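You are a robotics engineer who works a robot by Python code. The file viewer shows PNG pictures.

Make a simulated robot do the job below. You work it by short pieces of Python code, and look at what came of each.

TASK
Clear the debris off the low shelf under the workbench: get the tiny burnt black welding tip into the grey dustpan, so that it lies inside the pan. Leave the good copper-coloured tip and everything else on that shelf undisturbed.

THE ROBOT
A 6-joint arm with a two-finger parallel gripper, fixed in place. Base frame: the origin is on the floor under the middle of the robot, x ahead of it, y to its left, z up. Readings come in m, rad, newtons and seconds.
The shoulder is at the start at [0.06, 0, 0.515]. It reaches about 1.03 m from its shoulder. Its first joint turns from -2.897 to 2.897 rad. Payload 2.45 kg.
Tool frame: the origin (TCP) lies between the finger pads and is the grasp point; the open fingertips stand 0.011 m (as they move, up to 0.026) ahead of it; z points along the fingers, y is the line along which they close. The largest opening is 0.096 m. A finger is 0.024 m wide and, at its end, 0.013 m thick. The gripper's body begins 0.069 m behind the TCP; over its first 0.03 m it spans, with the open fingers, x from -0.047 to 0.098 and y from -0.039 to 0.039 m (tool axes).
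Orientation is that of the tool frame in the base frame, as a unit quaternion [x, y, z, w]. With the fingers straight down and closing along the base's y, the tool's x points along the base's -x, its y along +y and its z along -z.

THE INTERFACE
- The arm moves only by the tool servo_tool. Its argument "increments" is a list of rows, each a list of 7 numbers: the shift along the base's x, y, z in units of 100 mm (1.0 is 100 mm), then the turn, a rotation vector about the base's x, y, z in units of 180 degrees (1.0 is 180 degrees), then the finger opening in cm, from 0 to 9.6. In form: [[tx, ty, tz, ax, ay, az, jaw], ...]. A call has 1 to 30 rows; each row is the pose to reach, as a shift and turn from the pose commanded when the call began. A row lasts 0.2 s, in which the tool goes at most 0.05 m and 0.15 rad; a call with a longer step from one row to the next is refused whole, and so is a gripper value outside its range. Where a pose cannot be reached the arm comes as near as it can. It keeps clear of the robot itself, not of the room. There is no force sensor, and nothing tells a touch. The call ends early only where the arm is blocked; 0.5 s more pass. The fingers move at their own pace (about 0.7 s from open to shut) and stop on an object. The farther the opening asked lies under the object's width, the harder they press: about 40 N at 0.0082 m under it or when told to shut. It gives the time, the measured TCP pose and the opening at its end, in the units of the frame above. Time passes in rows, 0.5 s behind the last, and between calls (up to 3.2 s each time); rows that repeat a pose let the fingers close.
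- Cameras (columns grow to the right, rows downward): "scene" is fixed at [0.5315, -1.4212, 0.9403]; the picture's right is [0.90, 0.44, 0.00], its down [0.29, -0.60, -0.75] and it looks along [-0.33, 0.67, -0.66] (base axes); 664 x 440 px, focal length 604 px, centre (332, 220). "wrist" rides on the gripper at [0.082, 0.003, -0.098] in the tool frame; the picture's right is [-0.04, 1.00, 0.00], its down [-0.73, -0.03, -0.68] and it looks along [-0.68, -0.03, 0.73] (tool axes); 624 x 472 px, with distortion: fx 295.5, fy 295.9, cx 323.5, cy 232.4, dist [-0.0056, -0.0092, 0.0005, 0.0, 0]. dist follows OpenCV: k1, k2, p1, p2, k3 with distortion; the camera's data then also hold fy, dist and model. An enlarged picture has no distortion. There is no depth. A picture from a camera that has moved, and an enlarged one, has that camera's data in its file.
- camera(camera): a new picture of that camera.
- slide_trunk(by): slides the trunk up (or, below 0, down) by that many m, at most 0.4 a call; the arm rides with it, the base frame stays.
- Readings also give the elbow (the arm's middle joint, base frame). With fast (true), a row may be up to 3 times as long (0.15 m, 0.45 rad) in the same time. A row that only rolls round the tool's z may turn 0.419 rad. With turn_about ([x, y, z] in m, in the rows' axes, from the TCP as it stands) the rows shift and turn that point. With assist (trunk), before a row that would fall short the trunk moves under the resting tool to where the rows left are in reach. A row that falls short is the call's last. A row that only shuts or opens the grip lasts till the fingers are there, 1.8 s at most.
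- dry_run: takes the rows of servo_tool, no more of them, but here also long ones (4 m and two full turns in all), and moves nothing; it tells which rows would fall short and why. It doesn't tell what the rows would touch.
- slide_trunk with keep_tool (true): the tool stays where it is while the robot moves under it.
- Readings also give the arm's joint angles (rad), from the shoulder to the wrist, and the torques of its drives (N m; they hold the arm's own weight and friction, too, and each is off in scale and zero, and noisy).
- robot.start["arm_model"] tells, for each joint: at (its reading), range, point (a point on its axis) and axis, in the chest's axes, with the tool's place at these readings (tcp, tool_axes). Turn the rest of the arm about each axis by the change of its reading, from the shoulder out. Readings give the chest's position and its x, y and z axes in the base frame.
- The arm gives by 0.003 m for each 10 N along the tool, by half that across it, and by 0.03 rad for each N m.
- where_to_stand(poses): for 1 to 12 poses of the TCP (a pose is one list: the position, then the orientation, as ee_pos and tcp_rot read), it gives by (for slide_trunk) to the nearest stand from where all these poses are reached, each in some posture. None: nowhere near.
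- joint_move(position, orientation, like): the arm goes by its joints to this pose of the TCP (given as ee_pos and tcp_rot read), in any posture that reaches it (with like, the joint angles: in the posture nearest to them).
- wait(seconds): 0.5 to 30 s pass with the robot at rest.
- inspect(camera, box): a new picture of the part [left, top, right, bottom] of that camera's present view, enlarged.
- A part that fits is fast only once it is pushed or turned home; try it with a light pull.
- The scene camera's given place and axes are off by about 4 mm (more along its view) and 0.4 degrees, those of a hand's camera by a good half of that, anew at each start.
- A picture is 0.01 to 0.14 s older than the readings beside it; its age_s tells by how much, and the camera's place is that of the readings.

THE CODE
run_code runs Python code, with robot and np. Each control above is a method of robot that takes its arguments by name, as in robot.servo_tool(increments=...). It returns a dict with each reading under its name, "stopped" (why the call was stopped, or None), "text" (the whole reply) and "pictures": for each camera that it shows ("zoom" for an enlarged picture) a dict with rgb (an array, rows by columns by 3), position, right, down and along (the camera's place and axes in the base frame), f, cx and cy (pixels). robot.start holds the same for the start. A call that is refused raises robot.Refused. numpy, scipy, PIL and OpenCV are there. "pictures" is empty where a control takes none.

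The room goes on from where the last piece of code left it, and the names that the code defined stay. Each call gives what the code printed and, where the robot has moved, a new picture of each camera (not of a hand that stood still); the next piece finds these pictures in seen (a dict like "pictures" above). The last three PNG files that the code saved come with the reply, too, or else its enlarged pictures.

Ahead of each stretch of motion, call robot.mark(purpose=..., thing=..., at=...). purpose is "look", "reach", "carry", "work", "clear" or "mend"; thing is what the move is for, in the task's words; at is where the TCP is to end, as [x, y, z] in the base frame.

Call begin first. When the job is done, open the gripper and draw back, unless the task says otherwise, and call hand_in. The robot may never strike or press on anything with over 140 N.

Request:
begin()

```text
The code runs in /workdir/runs/start0.
clock: 0.0
ee_pos: [-0.0077, -0.4505, 0.5366]
tcp_rot: [0.0, 1.0, 0.0, 0.0]
opening: 0.0959
joint angles: [1.716, 0.155, 0.0, 1.95, 0.0, 1.037, -1.716]
joint torques: [-0.17, -17.84, -1.32, -9.57, 0.17, -0.01, -0.06]
elbow: [0.0461, -0.1037, 0.922]
trunk travel left (down, up): [-0.05, 0.1]
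chest position: [-0.0009, 0.0002, 0.5151]
chest axes: [[1.0, -0.0004, 0.0], [0.0004, 1.0, 0.0001], [0.0, -0.0001, 1.0]]
at 0 s; pictures: scene, wrist
```

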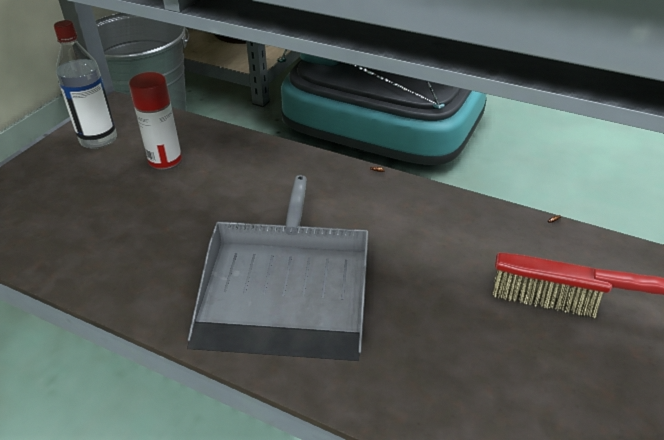

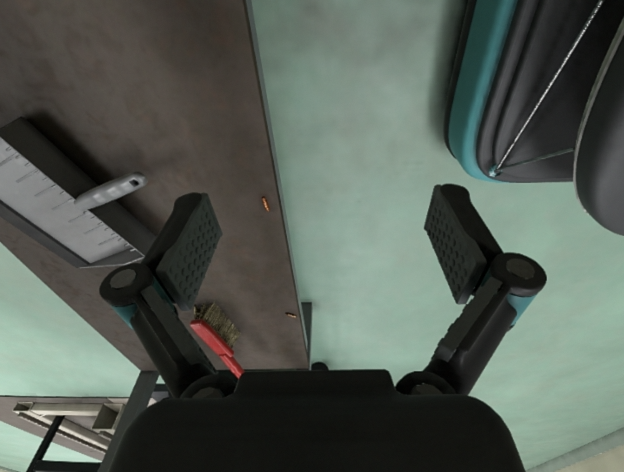

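```python
import numpy as np, cv2
from PIL import Image
print(robot.start.keys())
for k,v in robot.start.items():
    if k not in('pictures',): print(k, v)
for c,p in robot.start['pictures'].items():
    print(c,{k:v for k,v in p.items() if k!='rgb'})
z1=robot.inspect(camera='scene',box=[350,150,410,190])
z2=robot.inspect(camera='scene',box=[525,198,585,238])
print(z1['text'])
print({k:v for k,v in z1['pictures']['zoom'].items() if k!='rgb'})
```

```text
dict_keys(['stopped', 'text', 'clock', 'ee_pos', 'tcp_rot', 'opening', 'joint angles', 'joint torques', 'elbow', 'trunk travel left (down, up)', 'chest position', 'chest axes', 'pictures', 'arm_model'])
stopped None
text clock: 0.0
ee_pos: [-0.0077, -0.4505, 0.5366]
tcp_rot: [0.0, 1.0, 0.0, 0.0]
opening: 0.0959
joint angles: [1.716, 0.155, 0.0, 1.95, 0.0, 1.037, -1.716]
joint torques: [-0.17, -17.84, -1.32, -9.57, 0.17, -0.01, -0.06]
elbow: [0.0461, -0.1037, 0.922]
trunk travel left (down, up): [-0.05, 0.1]
chest position: [-0.0009, 0.0002, 0.5151]
chest axes: [[1.0, -0.0004, 0.0], [0.0004, 1.0, 0.0001], [0.0, -0.0001, 1.0]]
clock 0.0
ee_pos [-0.0077, -0.4505, 0.5366]
tcp_rot [0.0, 1.0, 0.0, 0.0]
opening 0.0959
joint angles [1.716, 0.155, 0.0, 1.95, 0.0, 1.037, -1.716]
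joint torques [-0.17, -17.84, -1.32, -9.57, 0.17, -0.01, -0.06]
elbow [0.0461, -0.1037, 0.922]
trunk travel left (down, up) [-0.05, 0.1]
chest position [-0.0009, 0.0002, 0.5151]
chest axes [[1.0, -0.0004, 0.0], [0.0004, 1.0, 0.0001], [0.0, -0.0001, 1.0]]
arm_model {'at': [1.71601, 0.15533, 0.0, 1.94936, 0.0, 1.03673, -1.71548], 'range': [[-2.86234, 2.86234], [-1.46608, 2.05949], [0.0, 0.0], [0.03491, 2.56563], [-2.86234, 2.86234], [-2.00713, 2.00713], [-3.00197, 3.00197]], 'point': [[0.06, 0.0, -0.1749], [0.06, 0.0001, 0.0001], [0.0572, -0.019, 0.1234], [0.045, -0.1027, 0.4049], [0.0267, -0.2276, 0.3768], [-0.0058, -0.45, 0.244], [-0.0058, -0.45, 0.174]], 'axis': [[0.0, -0.0001, -1.0], [0.9895, -0.1446, 0.0], [0.0, 0.0, 0.0], [0.9895, -0.1446, 0.0], [-0.1245, -0.8518, -0.5089], [0.9895, -0.1446, -0.0001], [-0.0001, -0.0002, -1.0]], 'slides': [False, False, False, False, False, False, False], 'tcp': [-0.0058, -0.45, 0.0224], 'tool_axes': [[-1.0, 0.0004, 0.0001], [0.0004, 1.0, -0.0002], [-0.0001, -0.0002, -1.0]]}
scene {'position': array([ 0.5315, -1.4212,  0.9403]), 'right': array([0.8981, 0.4399, 0.    ]), 'down': array([ 0.2923, -0.5968, -0.7472]), 'along': array([-0.3287,  0.671 , -0.6646]), 'f': 604.4, 'cx': 332.0, 'cy': 220.0, 'age_s': 0.025}
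wrist {'position': array([-0.0887, -0.4491,  0.6349]), 'right': array([4.030e-02, 9.992e-01, 7.000e-04]), 'down': array([ 0.7337, -0.03  ,  0.6789]), 'along': array([ 0.6783, -0.0269, -0.7343]), 'f': 295.5, 'cx': 323.5, 'cy': 232.4, 'fy': 295.9, 'dist': array([-0.0056, -0.0092,  0.0005,  0.    ,  0.    ]), 'model': 'radial', 'age_s': 0.048}
11.00 times; it has an f, cx and cy of its own
{'position': array([ 0.5315, -1.4212,  0.9403]), 'right': array([0.8981, 0.4399, 0.    ]), 'down': array([ 0.2923, -0.5968, -0.7472]), 'along': array([-0.3287,  0.671 , -0.6646]), 'f': 6648.9, 'cx': -196.0, 'cy': 770.0, 'age_s': 0.025}
at 0 s; pictures: 002_zoom.png, 003_zoom.png
```

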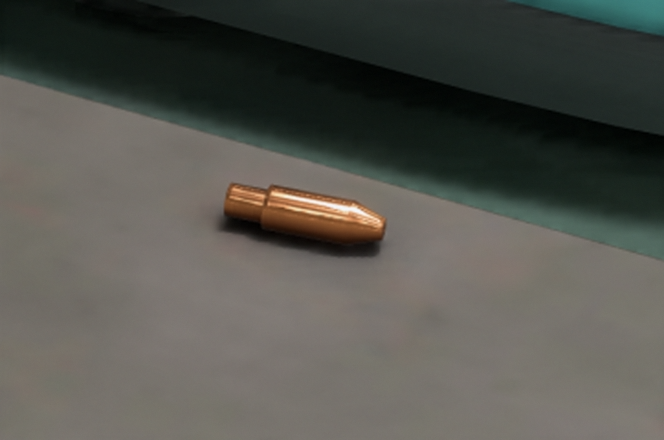

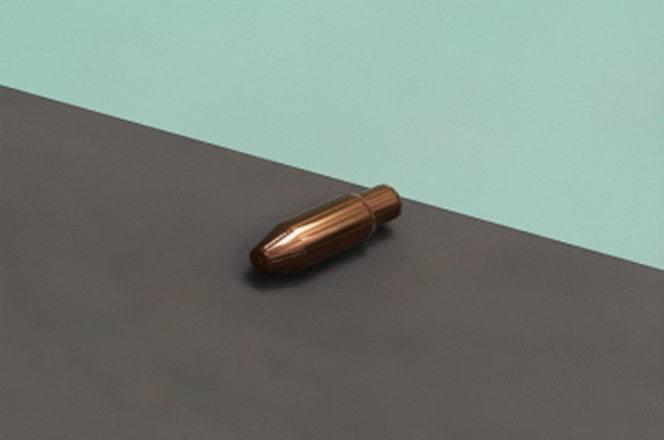

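```python
def save(img,name):
    Image.fromarray(img).save(name)
tiles=[]
for box in ([0,0,332,220],[332,0,664,220],[0,220,332,440],[332,220,664,440]):
    z=robot.inspect(camera='scene',box=box)
    tiles.append(z['pictures']['zoom']['rgb'])
    print(tiles[-1].shape)
big=np.vstack([np.hstack(tiles[:2]),np.hstack(tiles[2:])])
save(big,'big.png')
z=robot.inspect(camera='wrist',box=[230,170,310,240]); a=z['pictures']['zoom']['rgb']
z=robot.inspect(camera='wrist',box=[250,280,330,350]); b=z['pictures']['zoom']['rgb']
save(np.hstack([a,b]),'w.png')
```

```text
(440, 664, 3)
(440, 664, 3)
(440, 664, 3)
(440, 664, 3)
at 0 s; pictures: big.png, w.png
```

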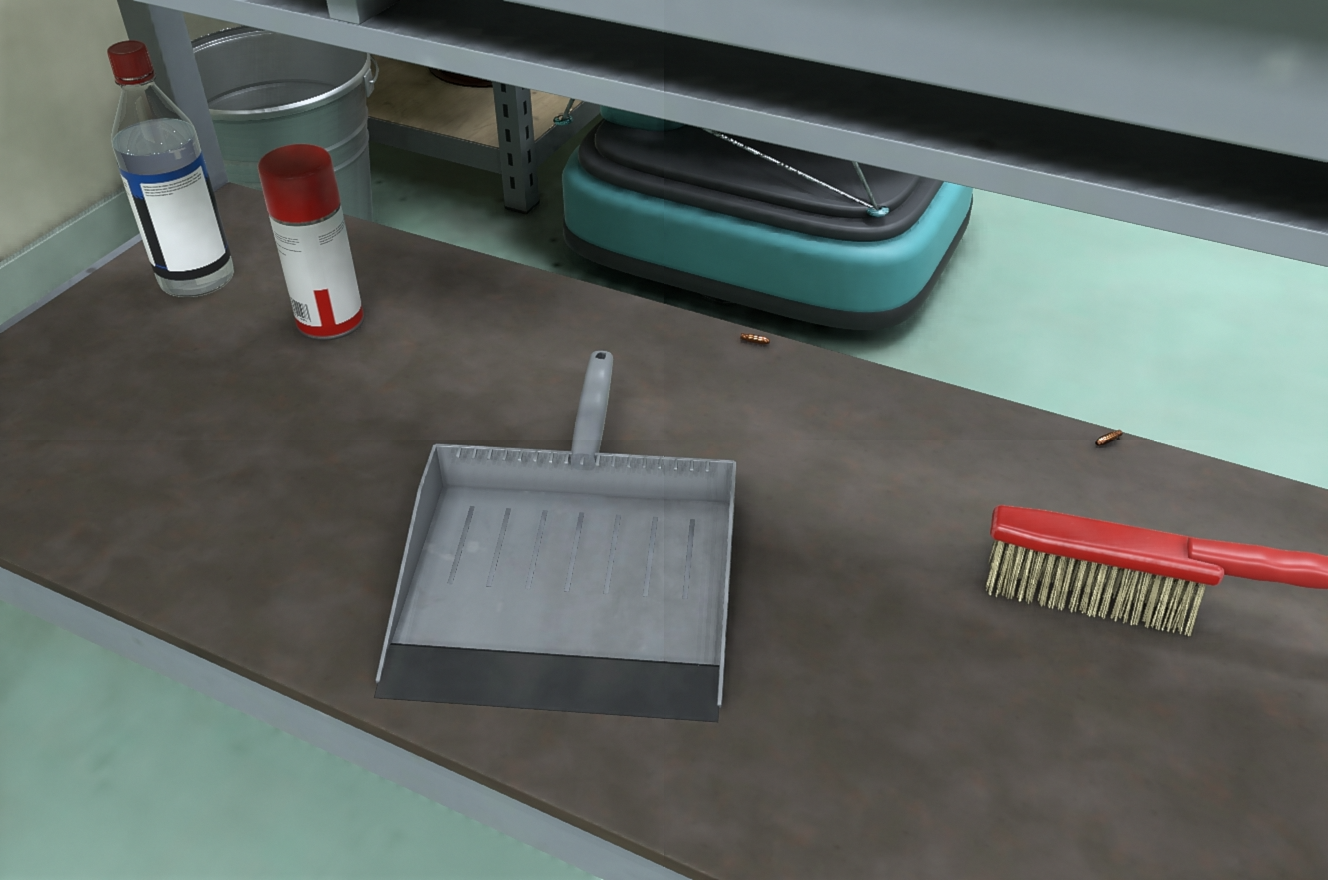

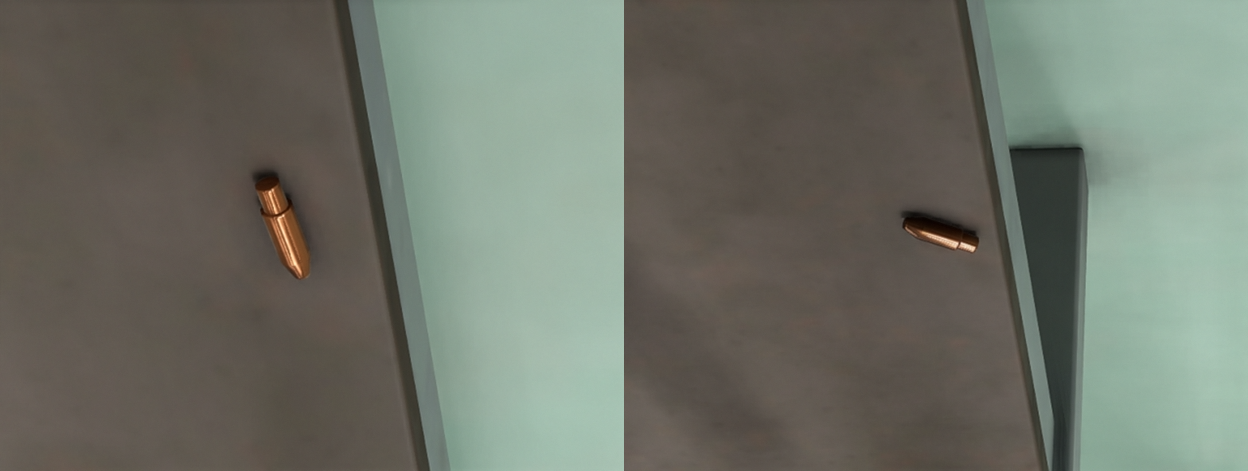

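```python
tiles=[]
for box in ([0,0,156,118],[156,0,312,118],[0,118,156,236],[156,118,312,236],[0,236,156,354],[156,236,312,354]):
    z=robot.inspect(camera='wrist',box=box)
    tiles.append(z['pictures']['zoom']['rgb'])
    print(tiles[-1].shape)
big=np.vstack([np.hstack(tiles[:2]),np.hstack(tiles[2:4]),np.hstack(tiles[4:])])
save(big,'bigw.png')
z=robot.inspect(camera='wrist',box=[170,280,330,400]); save(z['pictures']['zoom']['rgb'],'w2.png')
```

```text
(471, 624, 3)
(471, 624, 3)
(471, 624, 3)
(471, 624, 3)
(471, 624, 3)
(471, 624, 3)
at 0 s; pictures: bigw.png, w2.png
```

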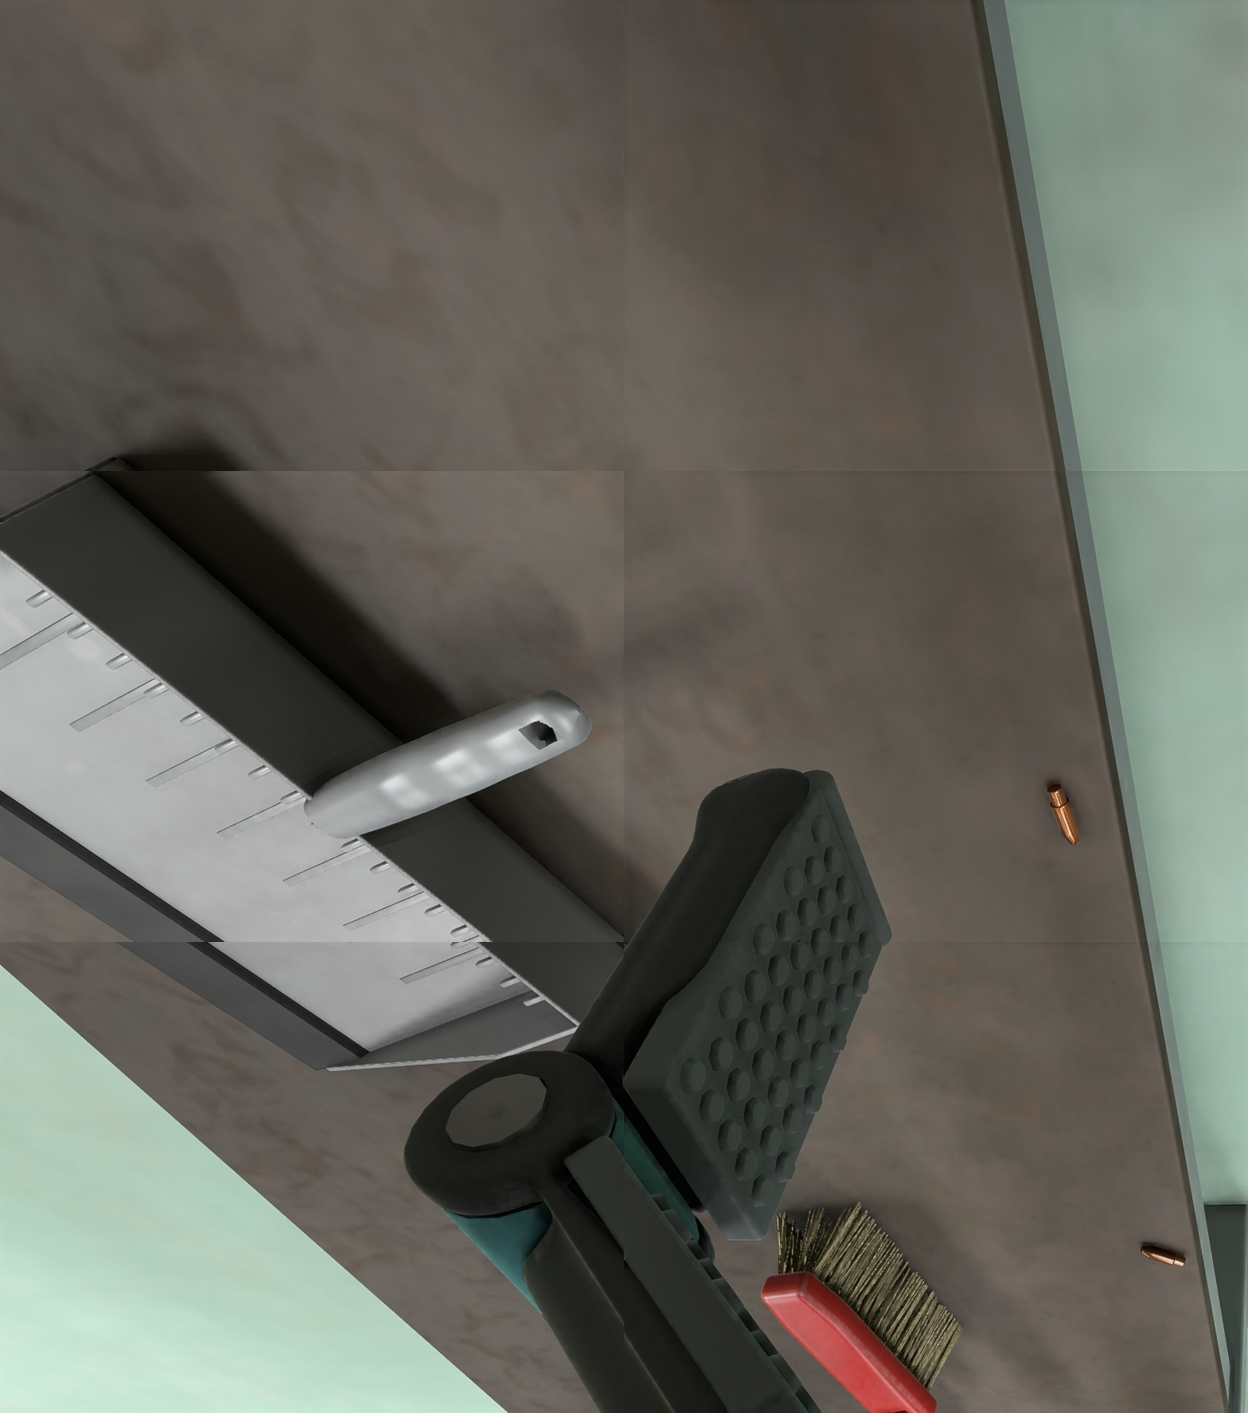

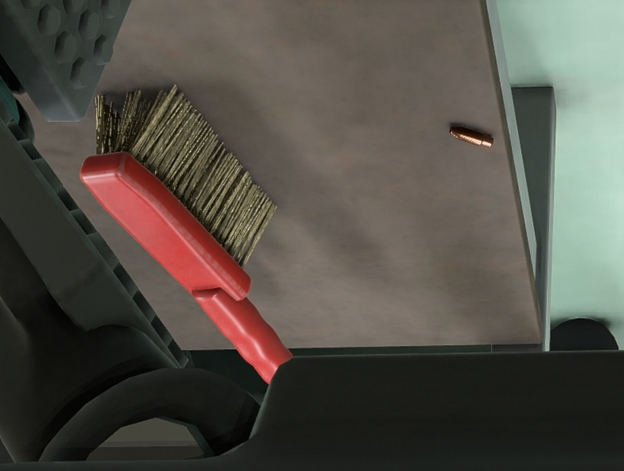

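```python
def zoom(cam,cx,cy,k=6):
    W,H=(664,440) if cam=='scene' else (624,472)
    w,h=W/k,H/k
    z=robot.inspect(camera=cam,box=[int(round(cx-w/2)),int(round(cy-h/2)),int(round(cx+w/2)),int(round(cy+h/2))])
    return z['pictures']['zoom']
def ray(p,u,v):
    if 'dist' in p and p.get('dist') is not None and np.any(p['dist']):
        K=np.array([[p['f'],0,p['cx']],[0,p.get('fy',p['f']),p['cy']],[0,0,1]])
        x,y=cv2.undistortPoints(np.array([[[u,v]]],float),K,np.array(p['dist'])).ravel()
    else:
        x,y=(u-p['cx'])/p['f'],(v-p['cy'])/p.get('fy',p['f'])
    d=np.array(p['right'])*x+np.array(p['down'])*y+np.array(p['along'])
    return np.array(p['position']),d/np.linalg.norm(d)
def onz(p,u,v,z):
    o,d=ray(p,u,v); return o+d*(z-o[2])/d[2]
def tri(*rays):
    A=np.zeros((3,3));b=np.zeros(3)
    for o,d in rays:
        M=np.eye(3)-np.outer(d,d);A+=M;b+=M@o
    X=np.linalg.solve(A,b)
    return X,[np.linalg.norm(np.cross(X-o,d)) for o,d in rays]
def proj(p,X):
    r=np.array(X)-p['position']; z=r@p['along']
    return p['cx']+p['f']*(r@p['right'])/z, p['cy']+p.get('fy',p['f'])*(r@p['down'])/z
sA=zoom('scene',377,169); sB=zoom('scene',554,218); wA=zoom('wrist',266,204); wB=zoom('wrist',291,315)
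def crop(p,s=80,k=4):
    im=p['rgb'];H,W=im.shape[:2]
    c=im[H//2-s:H//2+s,W//2-s:W//2+s]
    return cv2.resize(c,None,fx=k,fy=k,interpolation=cv2.INTER_CUBIC)
save(np.vstack([np.hstack([crop(sA),crop(sB)]),np.hstack([crop(wA),crop(wB)])]),'cmp.png')
for p in (sA,sB,wA,wB): print(p['rgb'].shape,p['f'],p['cx'],p['cy'],p.keys())
```

```text
(440, 664, 3) 3594.0 64.4 523.2 dict_keys(['position', 'right', 'down', 'along', 'f', 'cx', 'cy', 'age_s', 'rgb'])
(440, 664, 3) 3594.0 -988.0 231.9 dict_keys(['position', 'right', 'down', 'along', 'f', 'cx', 'cy', 'age_s', 'rgb'])
(471, 624, 3) 1769.4 656.8 406.0 dict_keys(['position', 'right', 'down', 'along', 'f', 'cx', 'cy', 'age_s', 'rgb'])
(471, 624, 3) 1769.4 506.9 -258.8 dict_keys(['position', 'right', 'down', 'along', 'f', 'cx', 'cy', 'age_s', 'rgb'])
at 0 s; pictures: cmp.png
```

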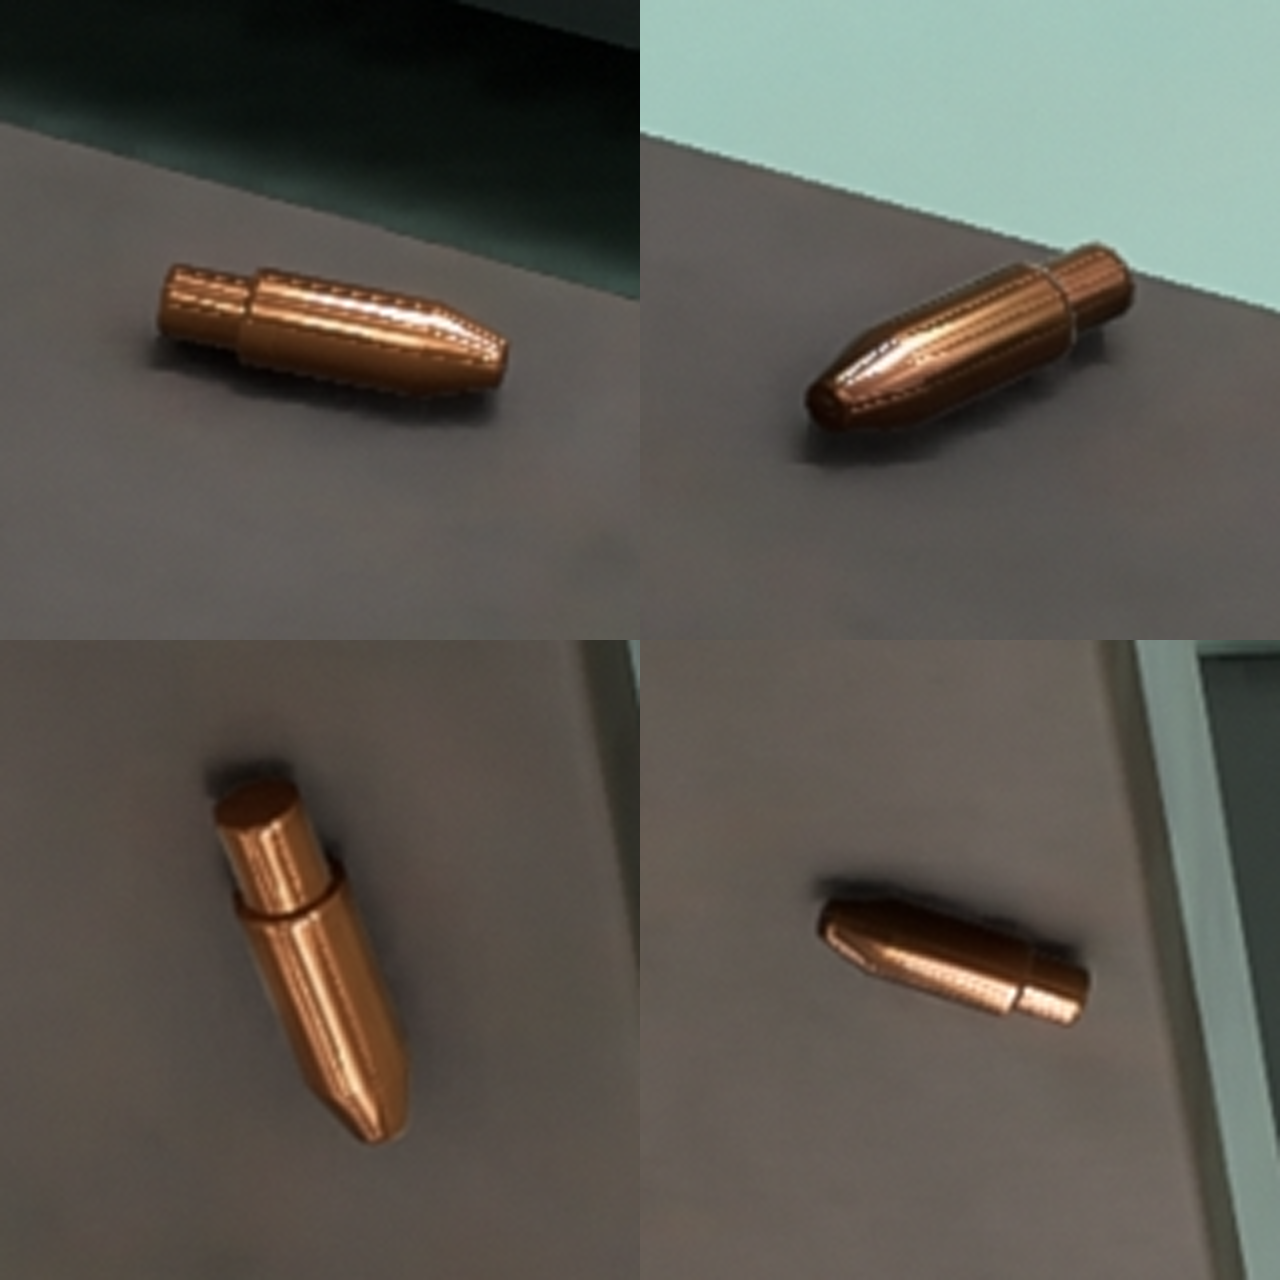

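```python
def cp(p,u,v,s=80,k=4):
    H,W=p['rgb'].shape[:2]
    return ray(p,W//2-s+(u+.5)/k-.5,H//2-s+(v+.5)/k-.5)
A1=tri(cp(sA,165,300),cp(wA,257,805-640)); A2=tri(cp(sA,503,362),cp(wA,378,1130-640))
B1=tri(cp(sB,1115-640,277),cp(wB,1085-640,996-640)); B2=tri(cp(sB,826-640,405),cp(wB,824-640,920-640))
for n,t in zip('A1 A2 B1 B2'.split(),(A1,A2,B1,B2)): print(n,t[0].round(4),np.round(t[1],4))
print(np.linalg.norm(A1[0]-A2[0]),np.linalg.norm(B1[0]-B2[0]))
S=robot.start['pictures']['scene'];Wp=robot.start['pictures']['wrist']
zs=(A1[0][2]+A2[0][2]+B1[0][2]+B2[0][2])/4-0.004
print(zs)
def ortho(p,z,x0=-1.0,x1=1.2,y0=-1.4,y1=-0.3,res=0.0018):
    xs=np.arange(x0,x1,res);ys=np.arange(y1,y0,-res)
    X,Y=np.meshgrid(xs,ys);P=np.stack([X,Y,np.full_like(X,z)],-1)-p['position']
    d=P@p['along'];u=p['cx']+p['f']*(P@p['right'])/d;v=p['cy']+p['f']*(P@p['down'])/d
    u[d<0.01]=-1
    return cv2.remap(p['rgb'],u.astype('f4'),v.astype('f4'),cv2.INTER_LINEAR)
save(np.vstack([ortho(S,zs),ortho(Wp,zs)]),'ortho.png')
```

```text
A1 [ 0.1889 -0.5567  0.2478] [0.0007 0.0007]
A2 [ 0.2166 -0.553   0.2482] [0.0008 0.0008]
B1 [ 0.5407 -0.5403  0.249 ] [0.0002 0.0002]
B2 [ 0.5246 -0.5645  0.2497] [0.0002 0.0002]
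0.027941307065641324 0.02913606359700678
0.24466930505581758
at 0 s; pictures: ortho.png
```

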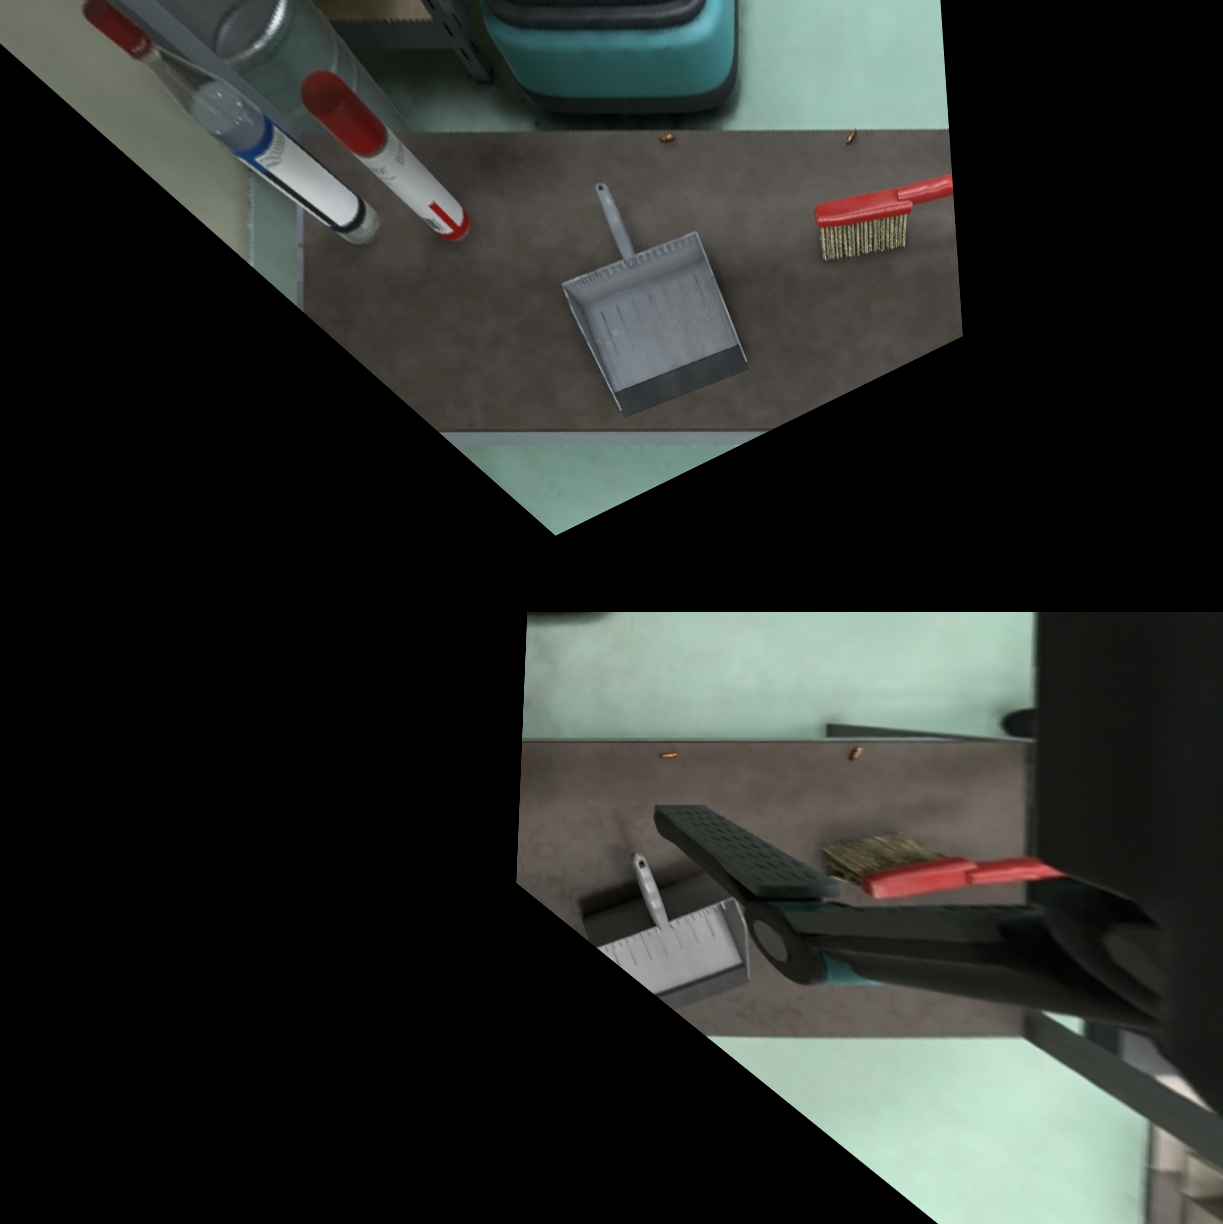

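```python
t=[zoom('scene',110,130,4)['rgb'],zoom('scene',210,140,4)['rgb'],zoom('scene',290,205,3.5)['rgb'],zoom('scene',580,275,4)['rgb']]
t=[cv2.resize(i,(664,440)) for i in t]
save(np.vstack([np.hstack(t[:2]),np.hstack(t[2:])]),'n1.png')
t=[zoom('wrist',300,350,6)['rgb'],zoom('wrist',220,330,6)['rgb'],zoom('wrist',120,340,4)['rgb'],zoom('wrist',120,410,4)['rgb']]
t=[cv2.resize(i,(624,472)) for i in t]
save(np.vstack([np.hstack(t[:2]),np.hstack(t[2:])]),'n2.png')
```

```text
at 0 s; pictures: n1.png, n2.png
```

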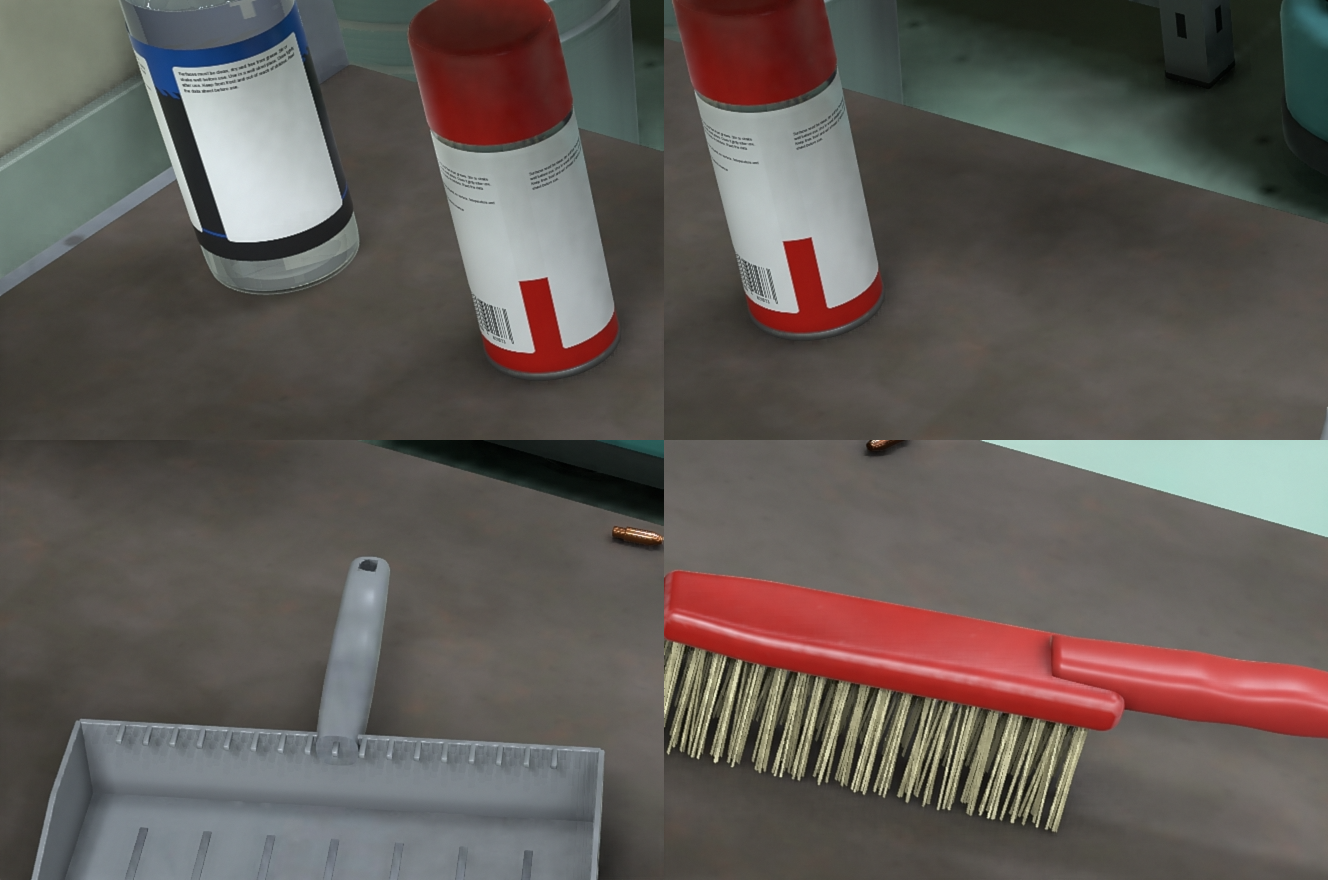

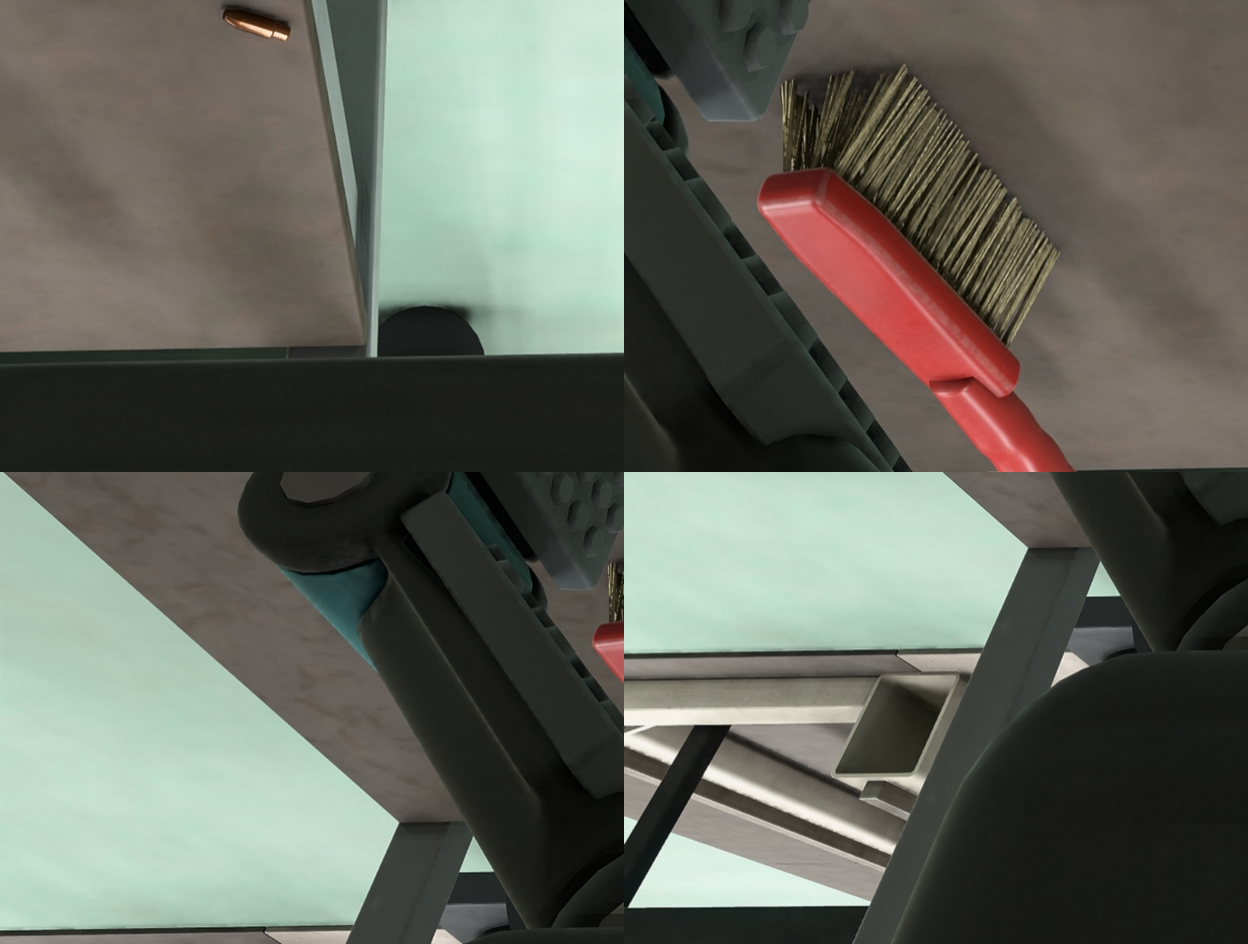

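```python
from scipy.spatial.transform import Rotation as R, Slerp
for (u,v) in ((75,0),(332,63),(664,133)):
    o,d=ray(S,u,v)
    for y in (-1.07,-1.12,-0.53): print((u,v),y,(o+d*(y-o[1])/d[1]).round(3))
R0=R.from_quat([0,1,0,0])
def yawR(deg): return R.from_euler('z',deg,degrees=True)*R0
cmd={'p':np.array(robot.start['ee_pos']),'R':R0,'j':9.6}
def rows_for(ps,Rs,js):
    return [list((np.array(p)-cmd['p'])*10)+list((r*cmd['R'].inv()).as_rotvec()/np.pi)+[float(j)] for p,r,j in zip(ps,Rs,js)]
def line(p,r,j,n,ease=True):
    t=np.arange(1,n+1)/n
    s=(0.5*t+0.5*(3*t*t-2*t**3)) if ease else t
    rv=(r*cmd['R'].inv()).as_rotvec()
    return [cmd['p']+(np.array(p)-cmd['p'])*k for k in s],[R.from_rotvec(rv*k)*cmd['R'] for k in s],[cmd['j']+(j-cmd['j'])*k for k in s]
def go(ps,Rs,js,dry=False):
    rows=[[float(x) for x in r] for r in rows_for(ps,Rs,js)]
    if dry:
        r=robot.dry_run(increments=rows);print(r['text']);return r
    r=robot.servo_tool(increments=rows);print(r['text'])
    cmd.update(p=np.array(ps[-1]),R=Rs[-1],j=js[-1])
    return r
go(*line([0.22,-0.45,0.47],yawR(-65),9.6,10),dry=True)
go(*line([0.533,-0.552,0.272],yawR(-123.6),3,20),dry=True)
z=robot.inspect(camera='scene',box=[40,0,260,146])
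```

```text
(75, 0) -1.07 [ 0.122 -1.07   0.744]
(75, 0) -1.12 [ 0.181 -1.12   0.772]
(75, 0) -0.53 [-0.507 -0.53   0.441]
(332, 63) -1.07 [ 0.359 -1.07   0.74 ]
(332, 63) -1.12 [ 0.384 -1.12   0.769]
(332, 63) -0.53 [ 0.095 -0.53   0.433]
(664, 133) -1.07 [ 0.575 -1.07   0.744]
(664, 133) -1.12 [ 0.568 -1.12   0.772]
(664, 133) -0.53 [ 0.641 -0.53   0.443]
every row is in reach
every row is in reach
at 0 s; pictures: scene, wrist, 031_zoom.png
```

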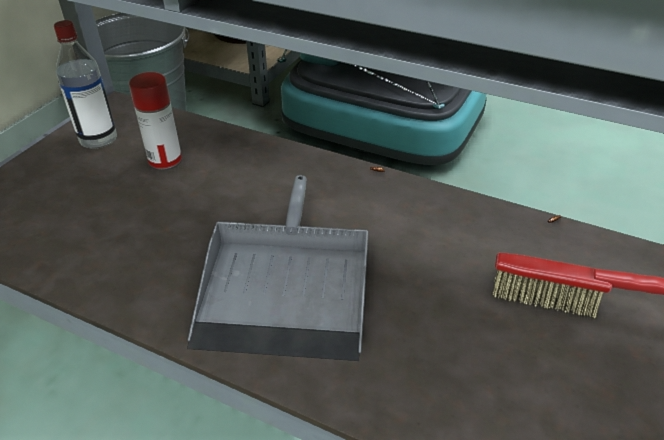

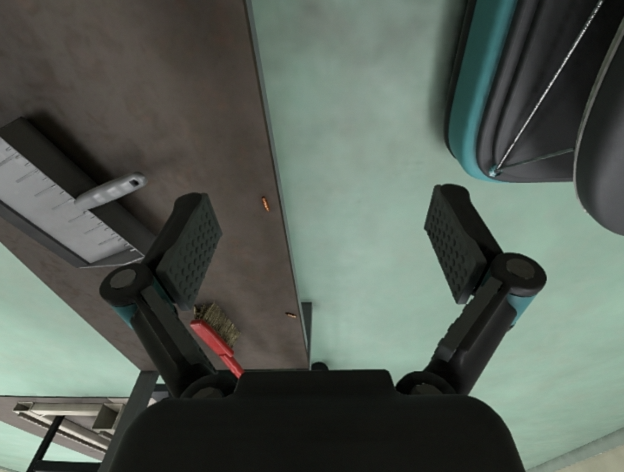

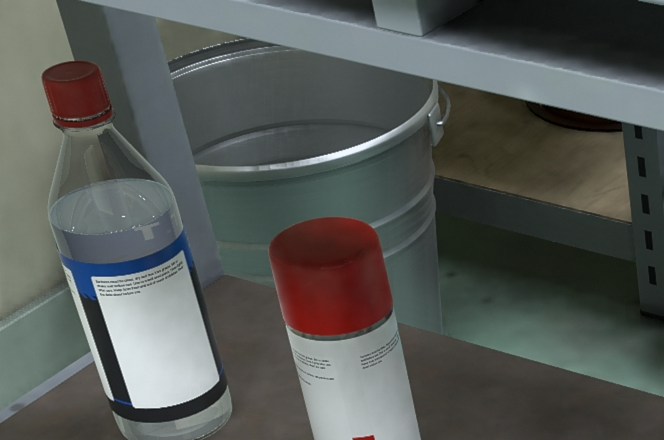

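```python
robot.mark(purpose='reach',thing='burnt black welding tip',at=[0.22,-0.45,0.47])
r1=go(*line([0.22,-0.45,0.47],yawR(-70),9.6,11))
```

```text
clock: 2.7
ee_pos: [0.2224, -0.4488, 0.4687]
tcp_rot: [0.573, 0.819, 0.0, -0.001]
opening: 0.0959
joint angles: [1.223, 0.284, 0.0, 1.972, -0.002, 0.885, 0.0]
joint torques: [0.25, -20.65, -1.14, -8.66, 0.16, -0.09, -0.06]
elbow: [0.1129, -0.1459, 0.9015]
joints allow a turn about the tool's z of: [2.967, -2.967]
trunk travel left (down, up): [-0.05, 0.1]
chest position: [-0.0009, 0.0002, 0.5151]
chest axes: [[1.0, 0.0, 0.0], [0.0, 1.0, 0.0001], [0.0, -0.0001, 1.0]]
at 3 s; pictures: scene, wrist
```

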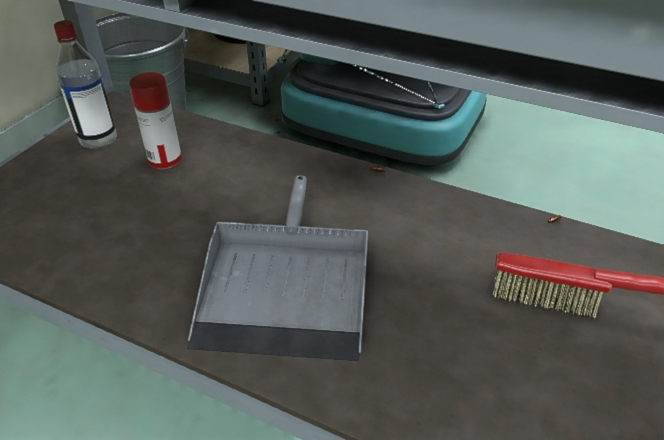

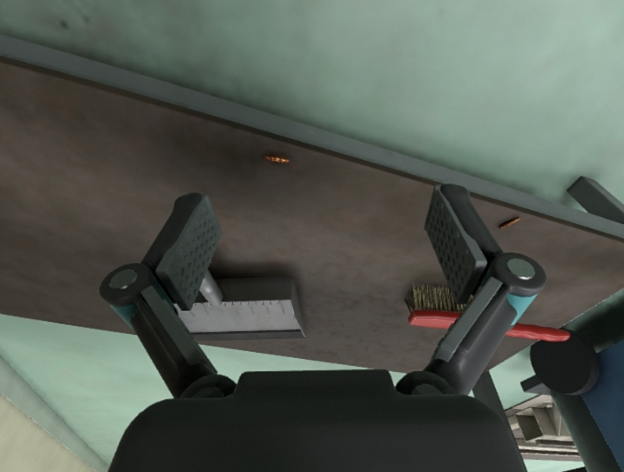

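```python
W1=seen['wrist']
wA1=zoom('wrist',278,159); wB1=zoom('wrist',510,222)
sA1=zoom('scene',377,169)
save(np.vstack([np.hstack([crop(wA1,110,3),crop(wB1,110,3)]),np.hstack([crop(sA1,110,3),crop(zoom('scene',554,218),110,3)])]),'cmp.png')
t=[zoom('wrist',290,290,3)['rgb'],zoom('wrist',520,300,3)['rgb'],zoom('wrist',104,140,3)['rgb'],zoom('wrist',104,270,3)['rgb']]
t=[cv2.resize(i,(624,472)) for i in t]
save(np.vstack([np.hstack(t[:2]),np.hstack(t[2:])]),'n2.png')
save(ortho(W1,zs),'ortho.png')
```

```text
at 3 s; pictures: cmp.png, n2.png, ortho.png
```

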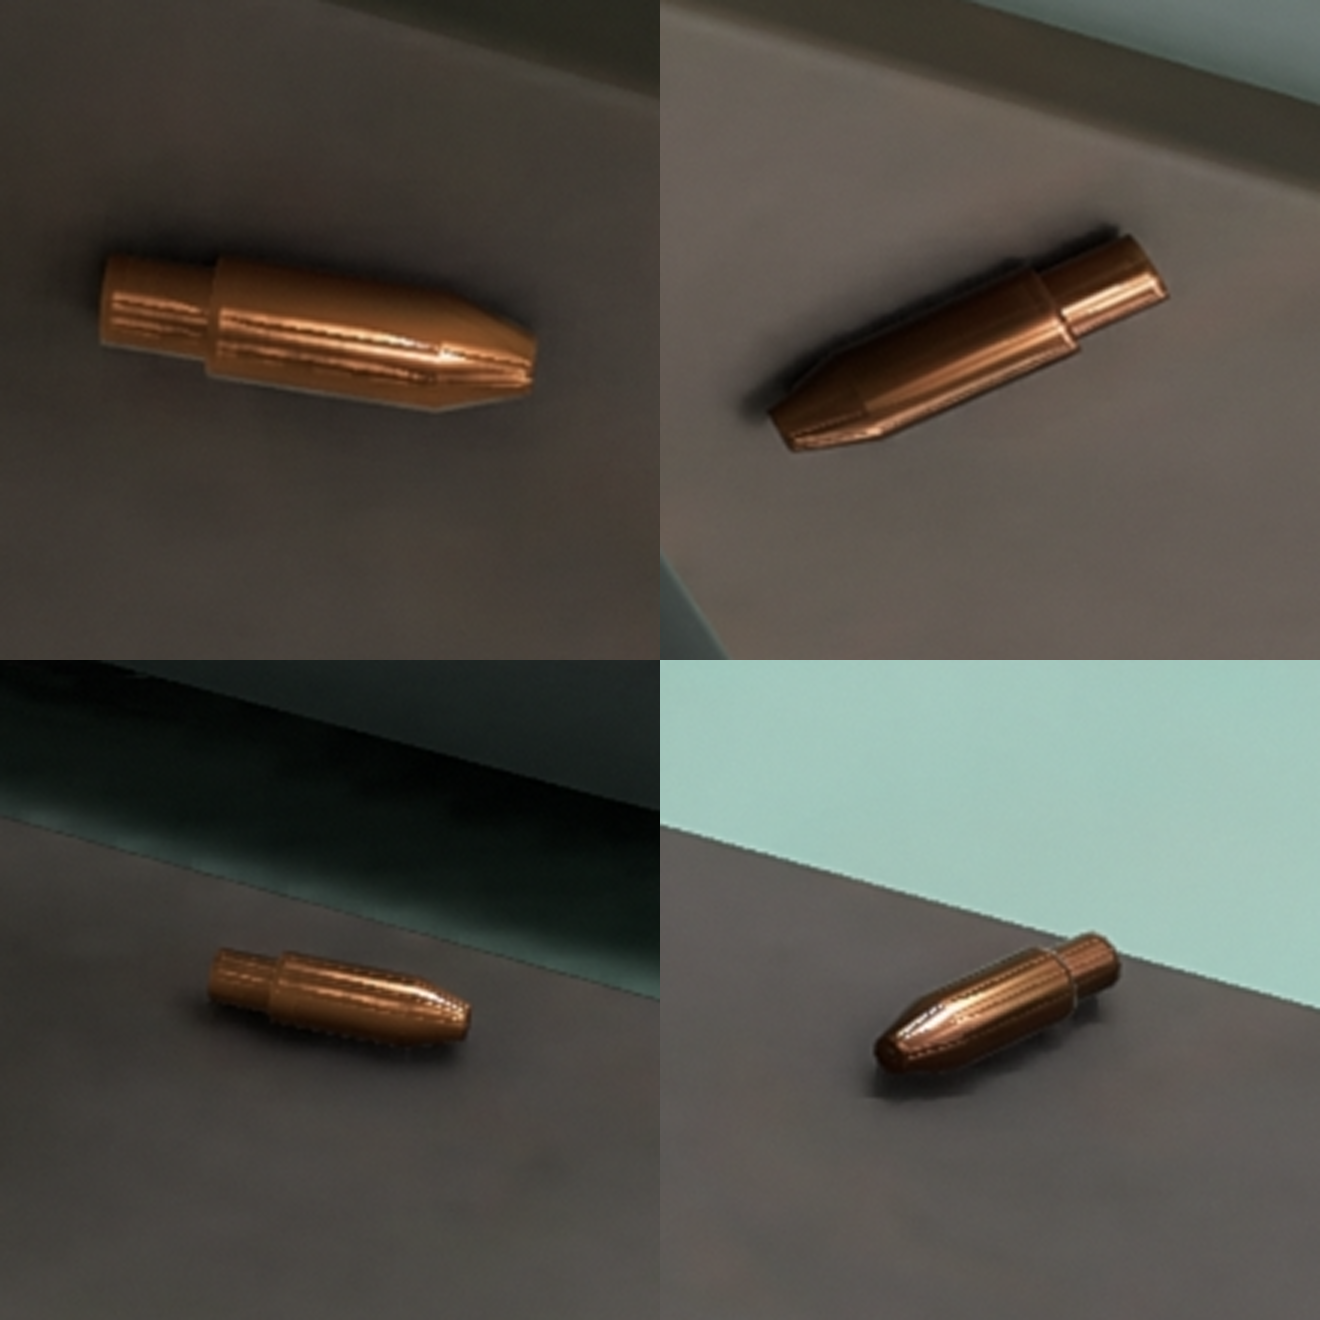

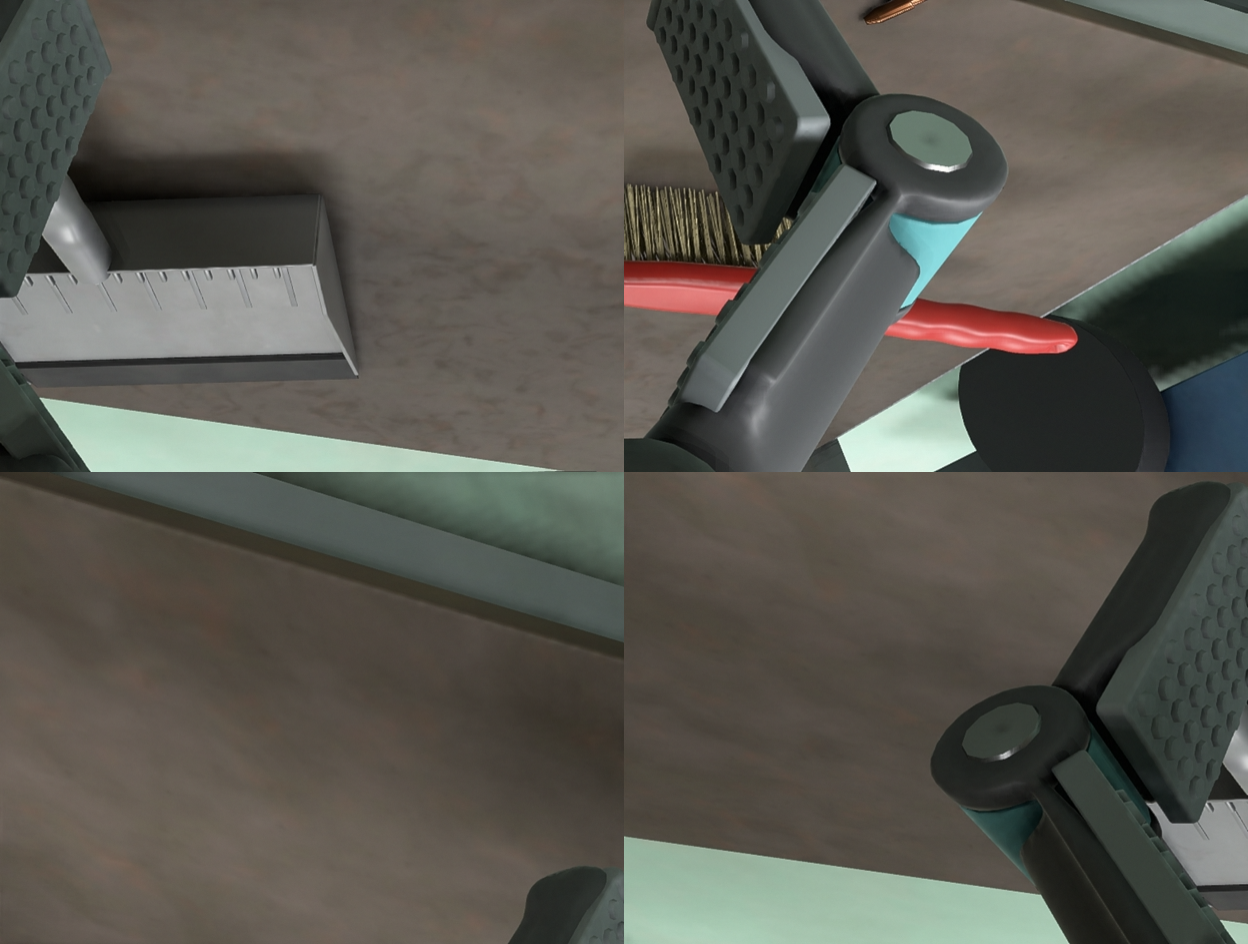

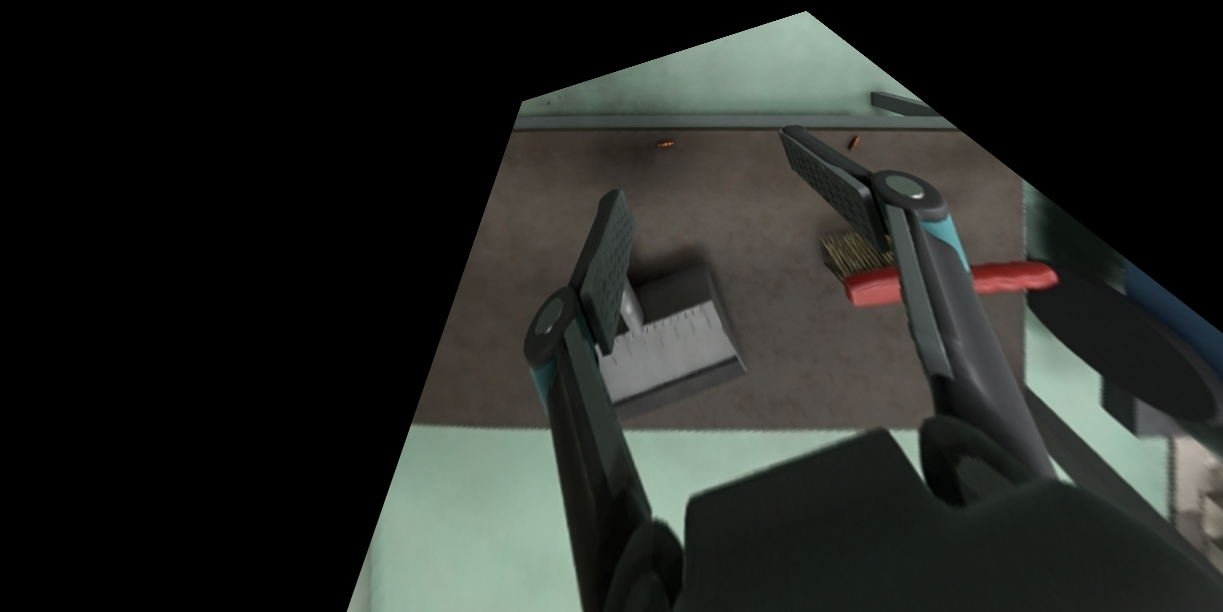

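```python
B1w=[cp(wB,1085-640,996-640),cp(wB1,1148-660,266,110,3),cp(sB,1115-640,277)]
B2w=[cp(wB,824-640,920-640),cp(wB1,780-660,431,110,3),cp(sB,826-640,405)]
for L in (B1w,B2w):
    print(tri(*L[:2]),tri(*L))
b1=tri(*B1w)[0];b2=tri(*B2w)[0]
ax=b1-b2;ang=np.degrees(np.arctan2(ax[1],ax[0]));c=(b1+b2)/2;print(ang,c)
yaw=ang-180
tgt=np.array([c[0],c[1],0.335])
n=11
ps,Rs,js=line(tgt,yawR(yaw),3.0,n)
robot.mark(purpose='reach',thing='burnt black welding tip',at=[float(x) for x in tgt])
r2=go(ps,Rs,js)
```

```text
(array([ 0.53611433, -0.54024715,  0.25246137]), [np.float64(0.000919443318044258), np.float64(0.000919443318044209)]) (array([ 0.54025492, -0.54132099,  0.24966417]), [np.float64(0.0011459358475741006), np.float64(0.0012928432451314099), np.float64(0.0006093897026825121)])
(array([ 0.52193762, -0.56439629,  0.25162296]), [np.float64(0.00046456646005710447), np.float64(0.0004645664600572901)]) (array([ 0.5242978 , -0.56510945,  0.25002868]), [np.float64(0.0006070710334972619), np.float64(0.0007610496292992947), np.float64(0.0004531370223225282)])
56.14659200756677 [ 0.53227636 -0.55321522  0.24984642]
clock: 5.5
ee_pos: [0.538, -0.5514, 0.3351]
tcp_rot: [0.882, 0.471, 0.002, 0.0]
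opening: 0.0295
joint angles: [0.859, 1.004, 0.0, 1.066, 0.002, 1.072, 1.304]
joint torques: [0.02, -35.52, -0.89, -9.35, 0.11, 0.03, -0.03]
elbow: [0.3068, -0.2815, 0.7057]
joints allow a turn about the tool's z of: [1.571, -4.189]
trunk travel left (down, up): [-0.05, 0.1]
chest position: [-0.0009, 0.0002, 0.5151]
chest axes: [[1.0, 0.0, -0.0001], [0.0, 1.0, 0.0002], [0.0001, -0.0002, 1.0]]
at 5 s; pictures: scene, wrist
```

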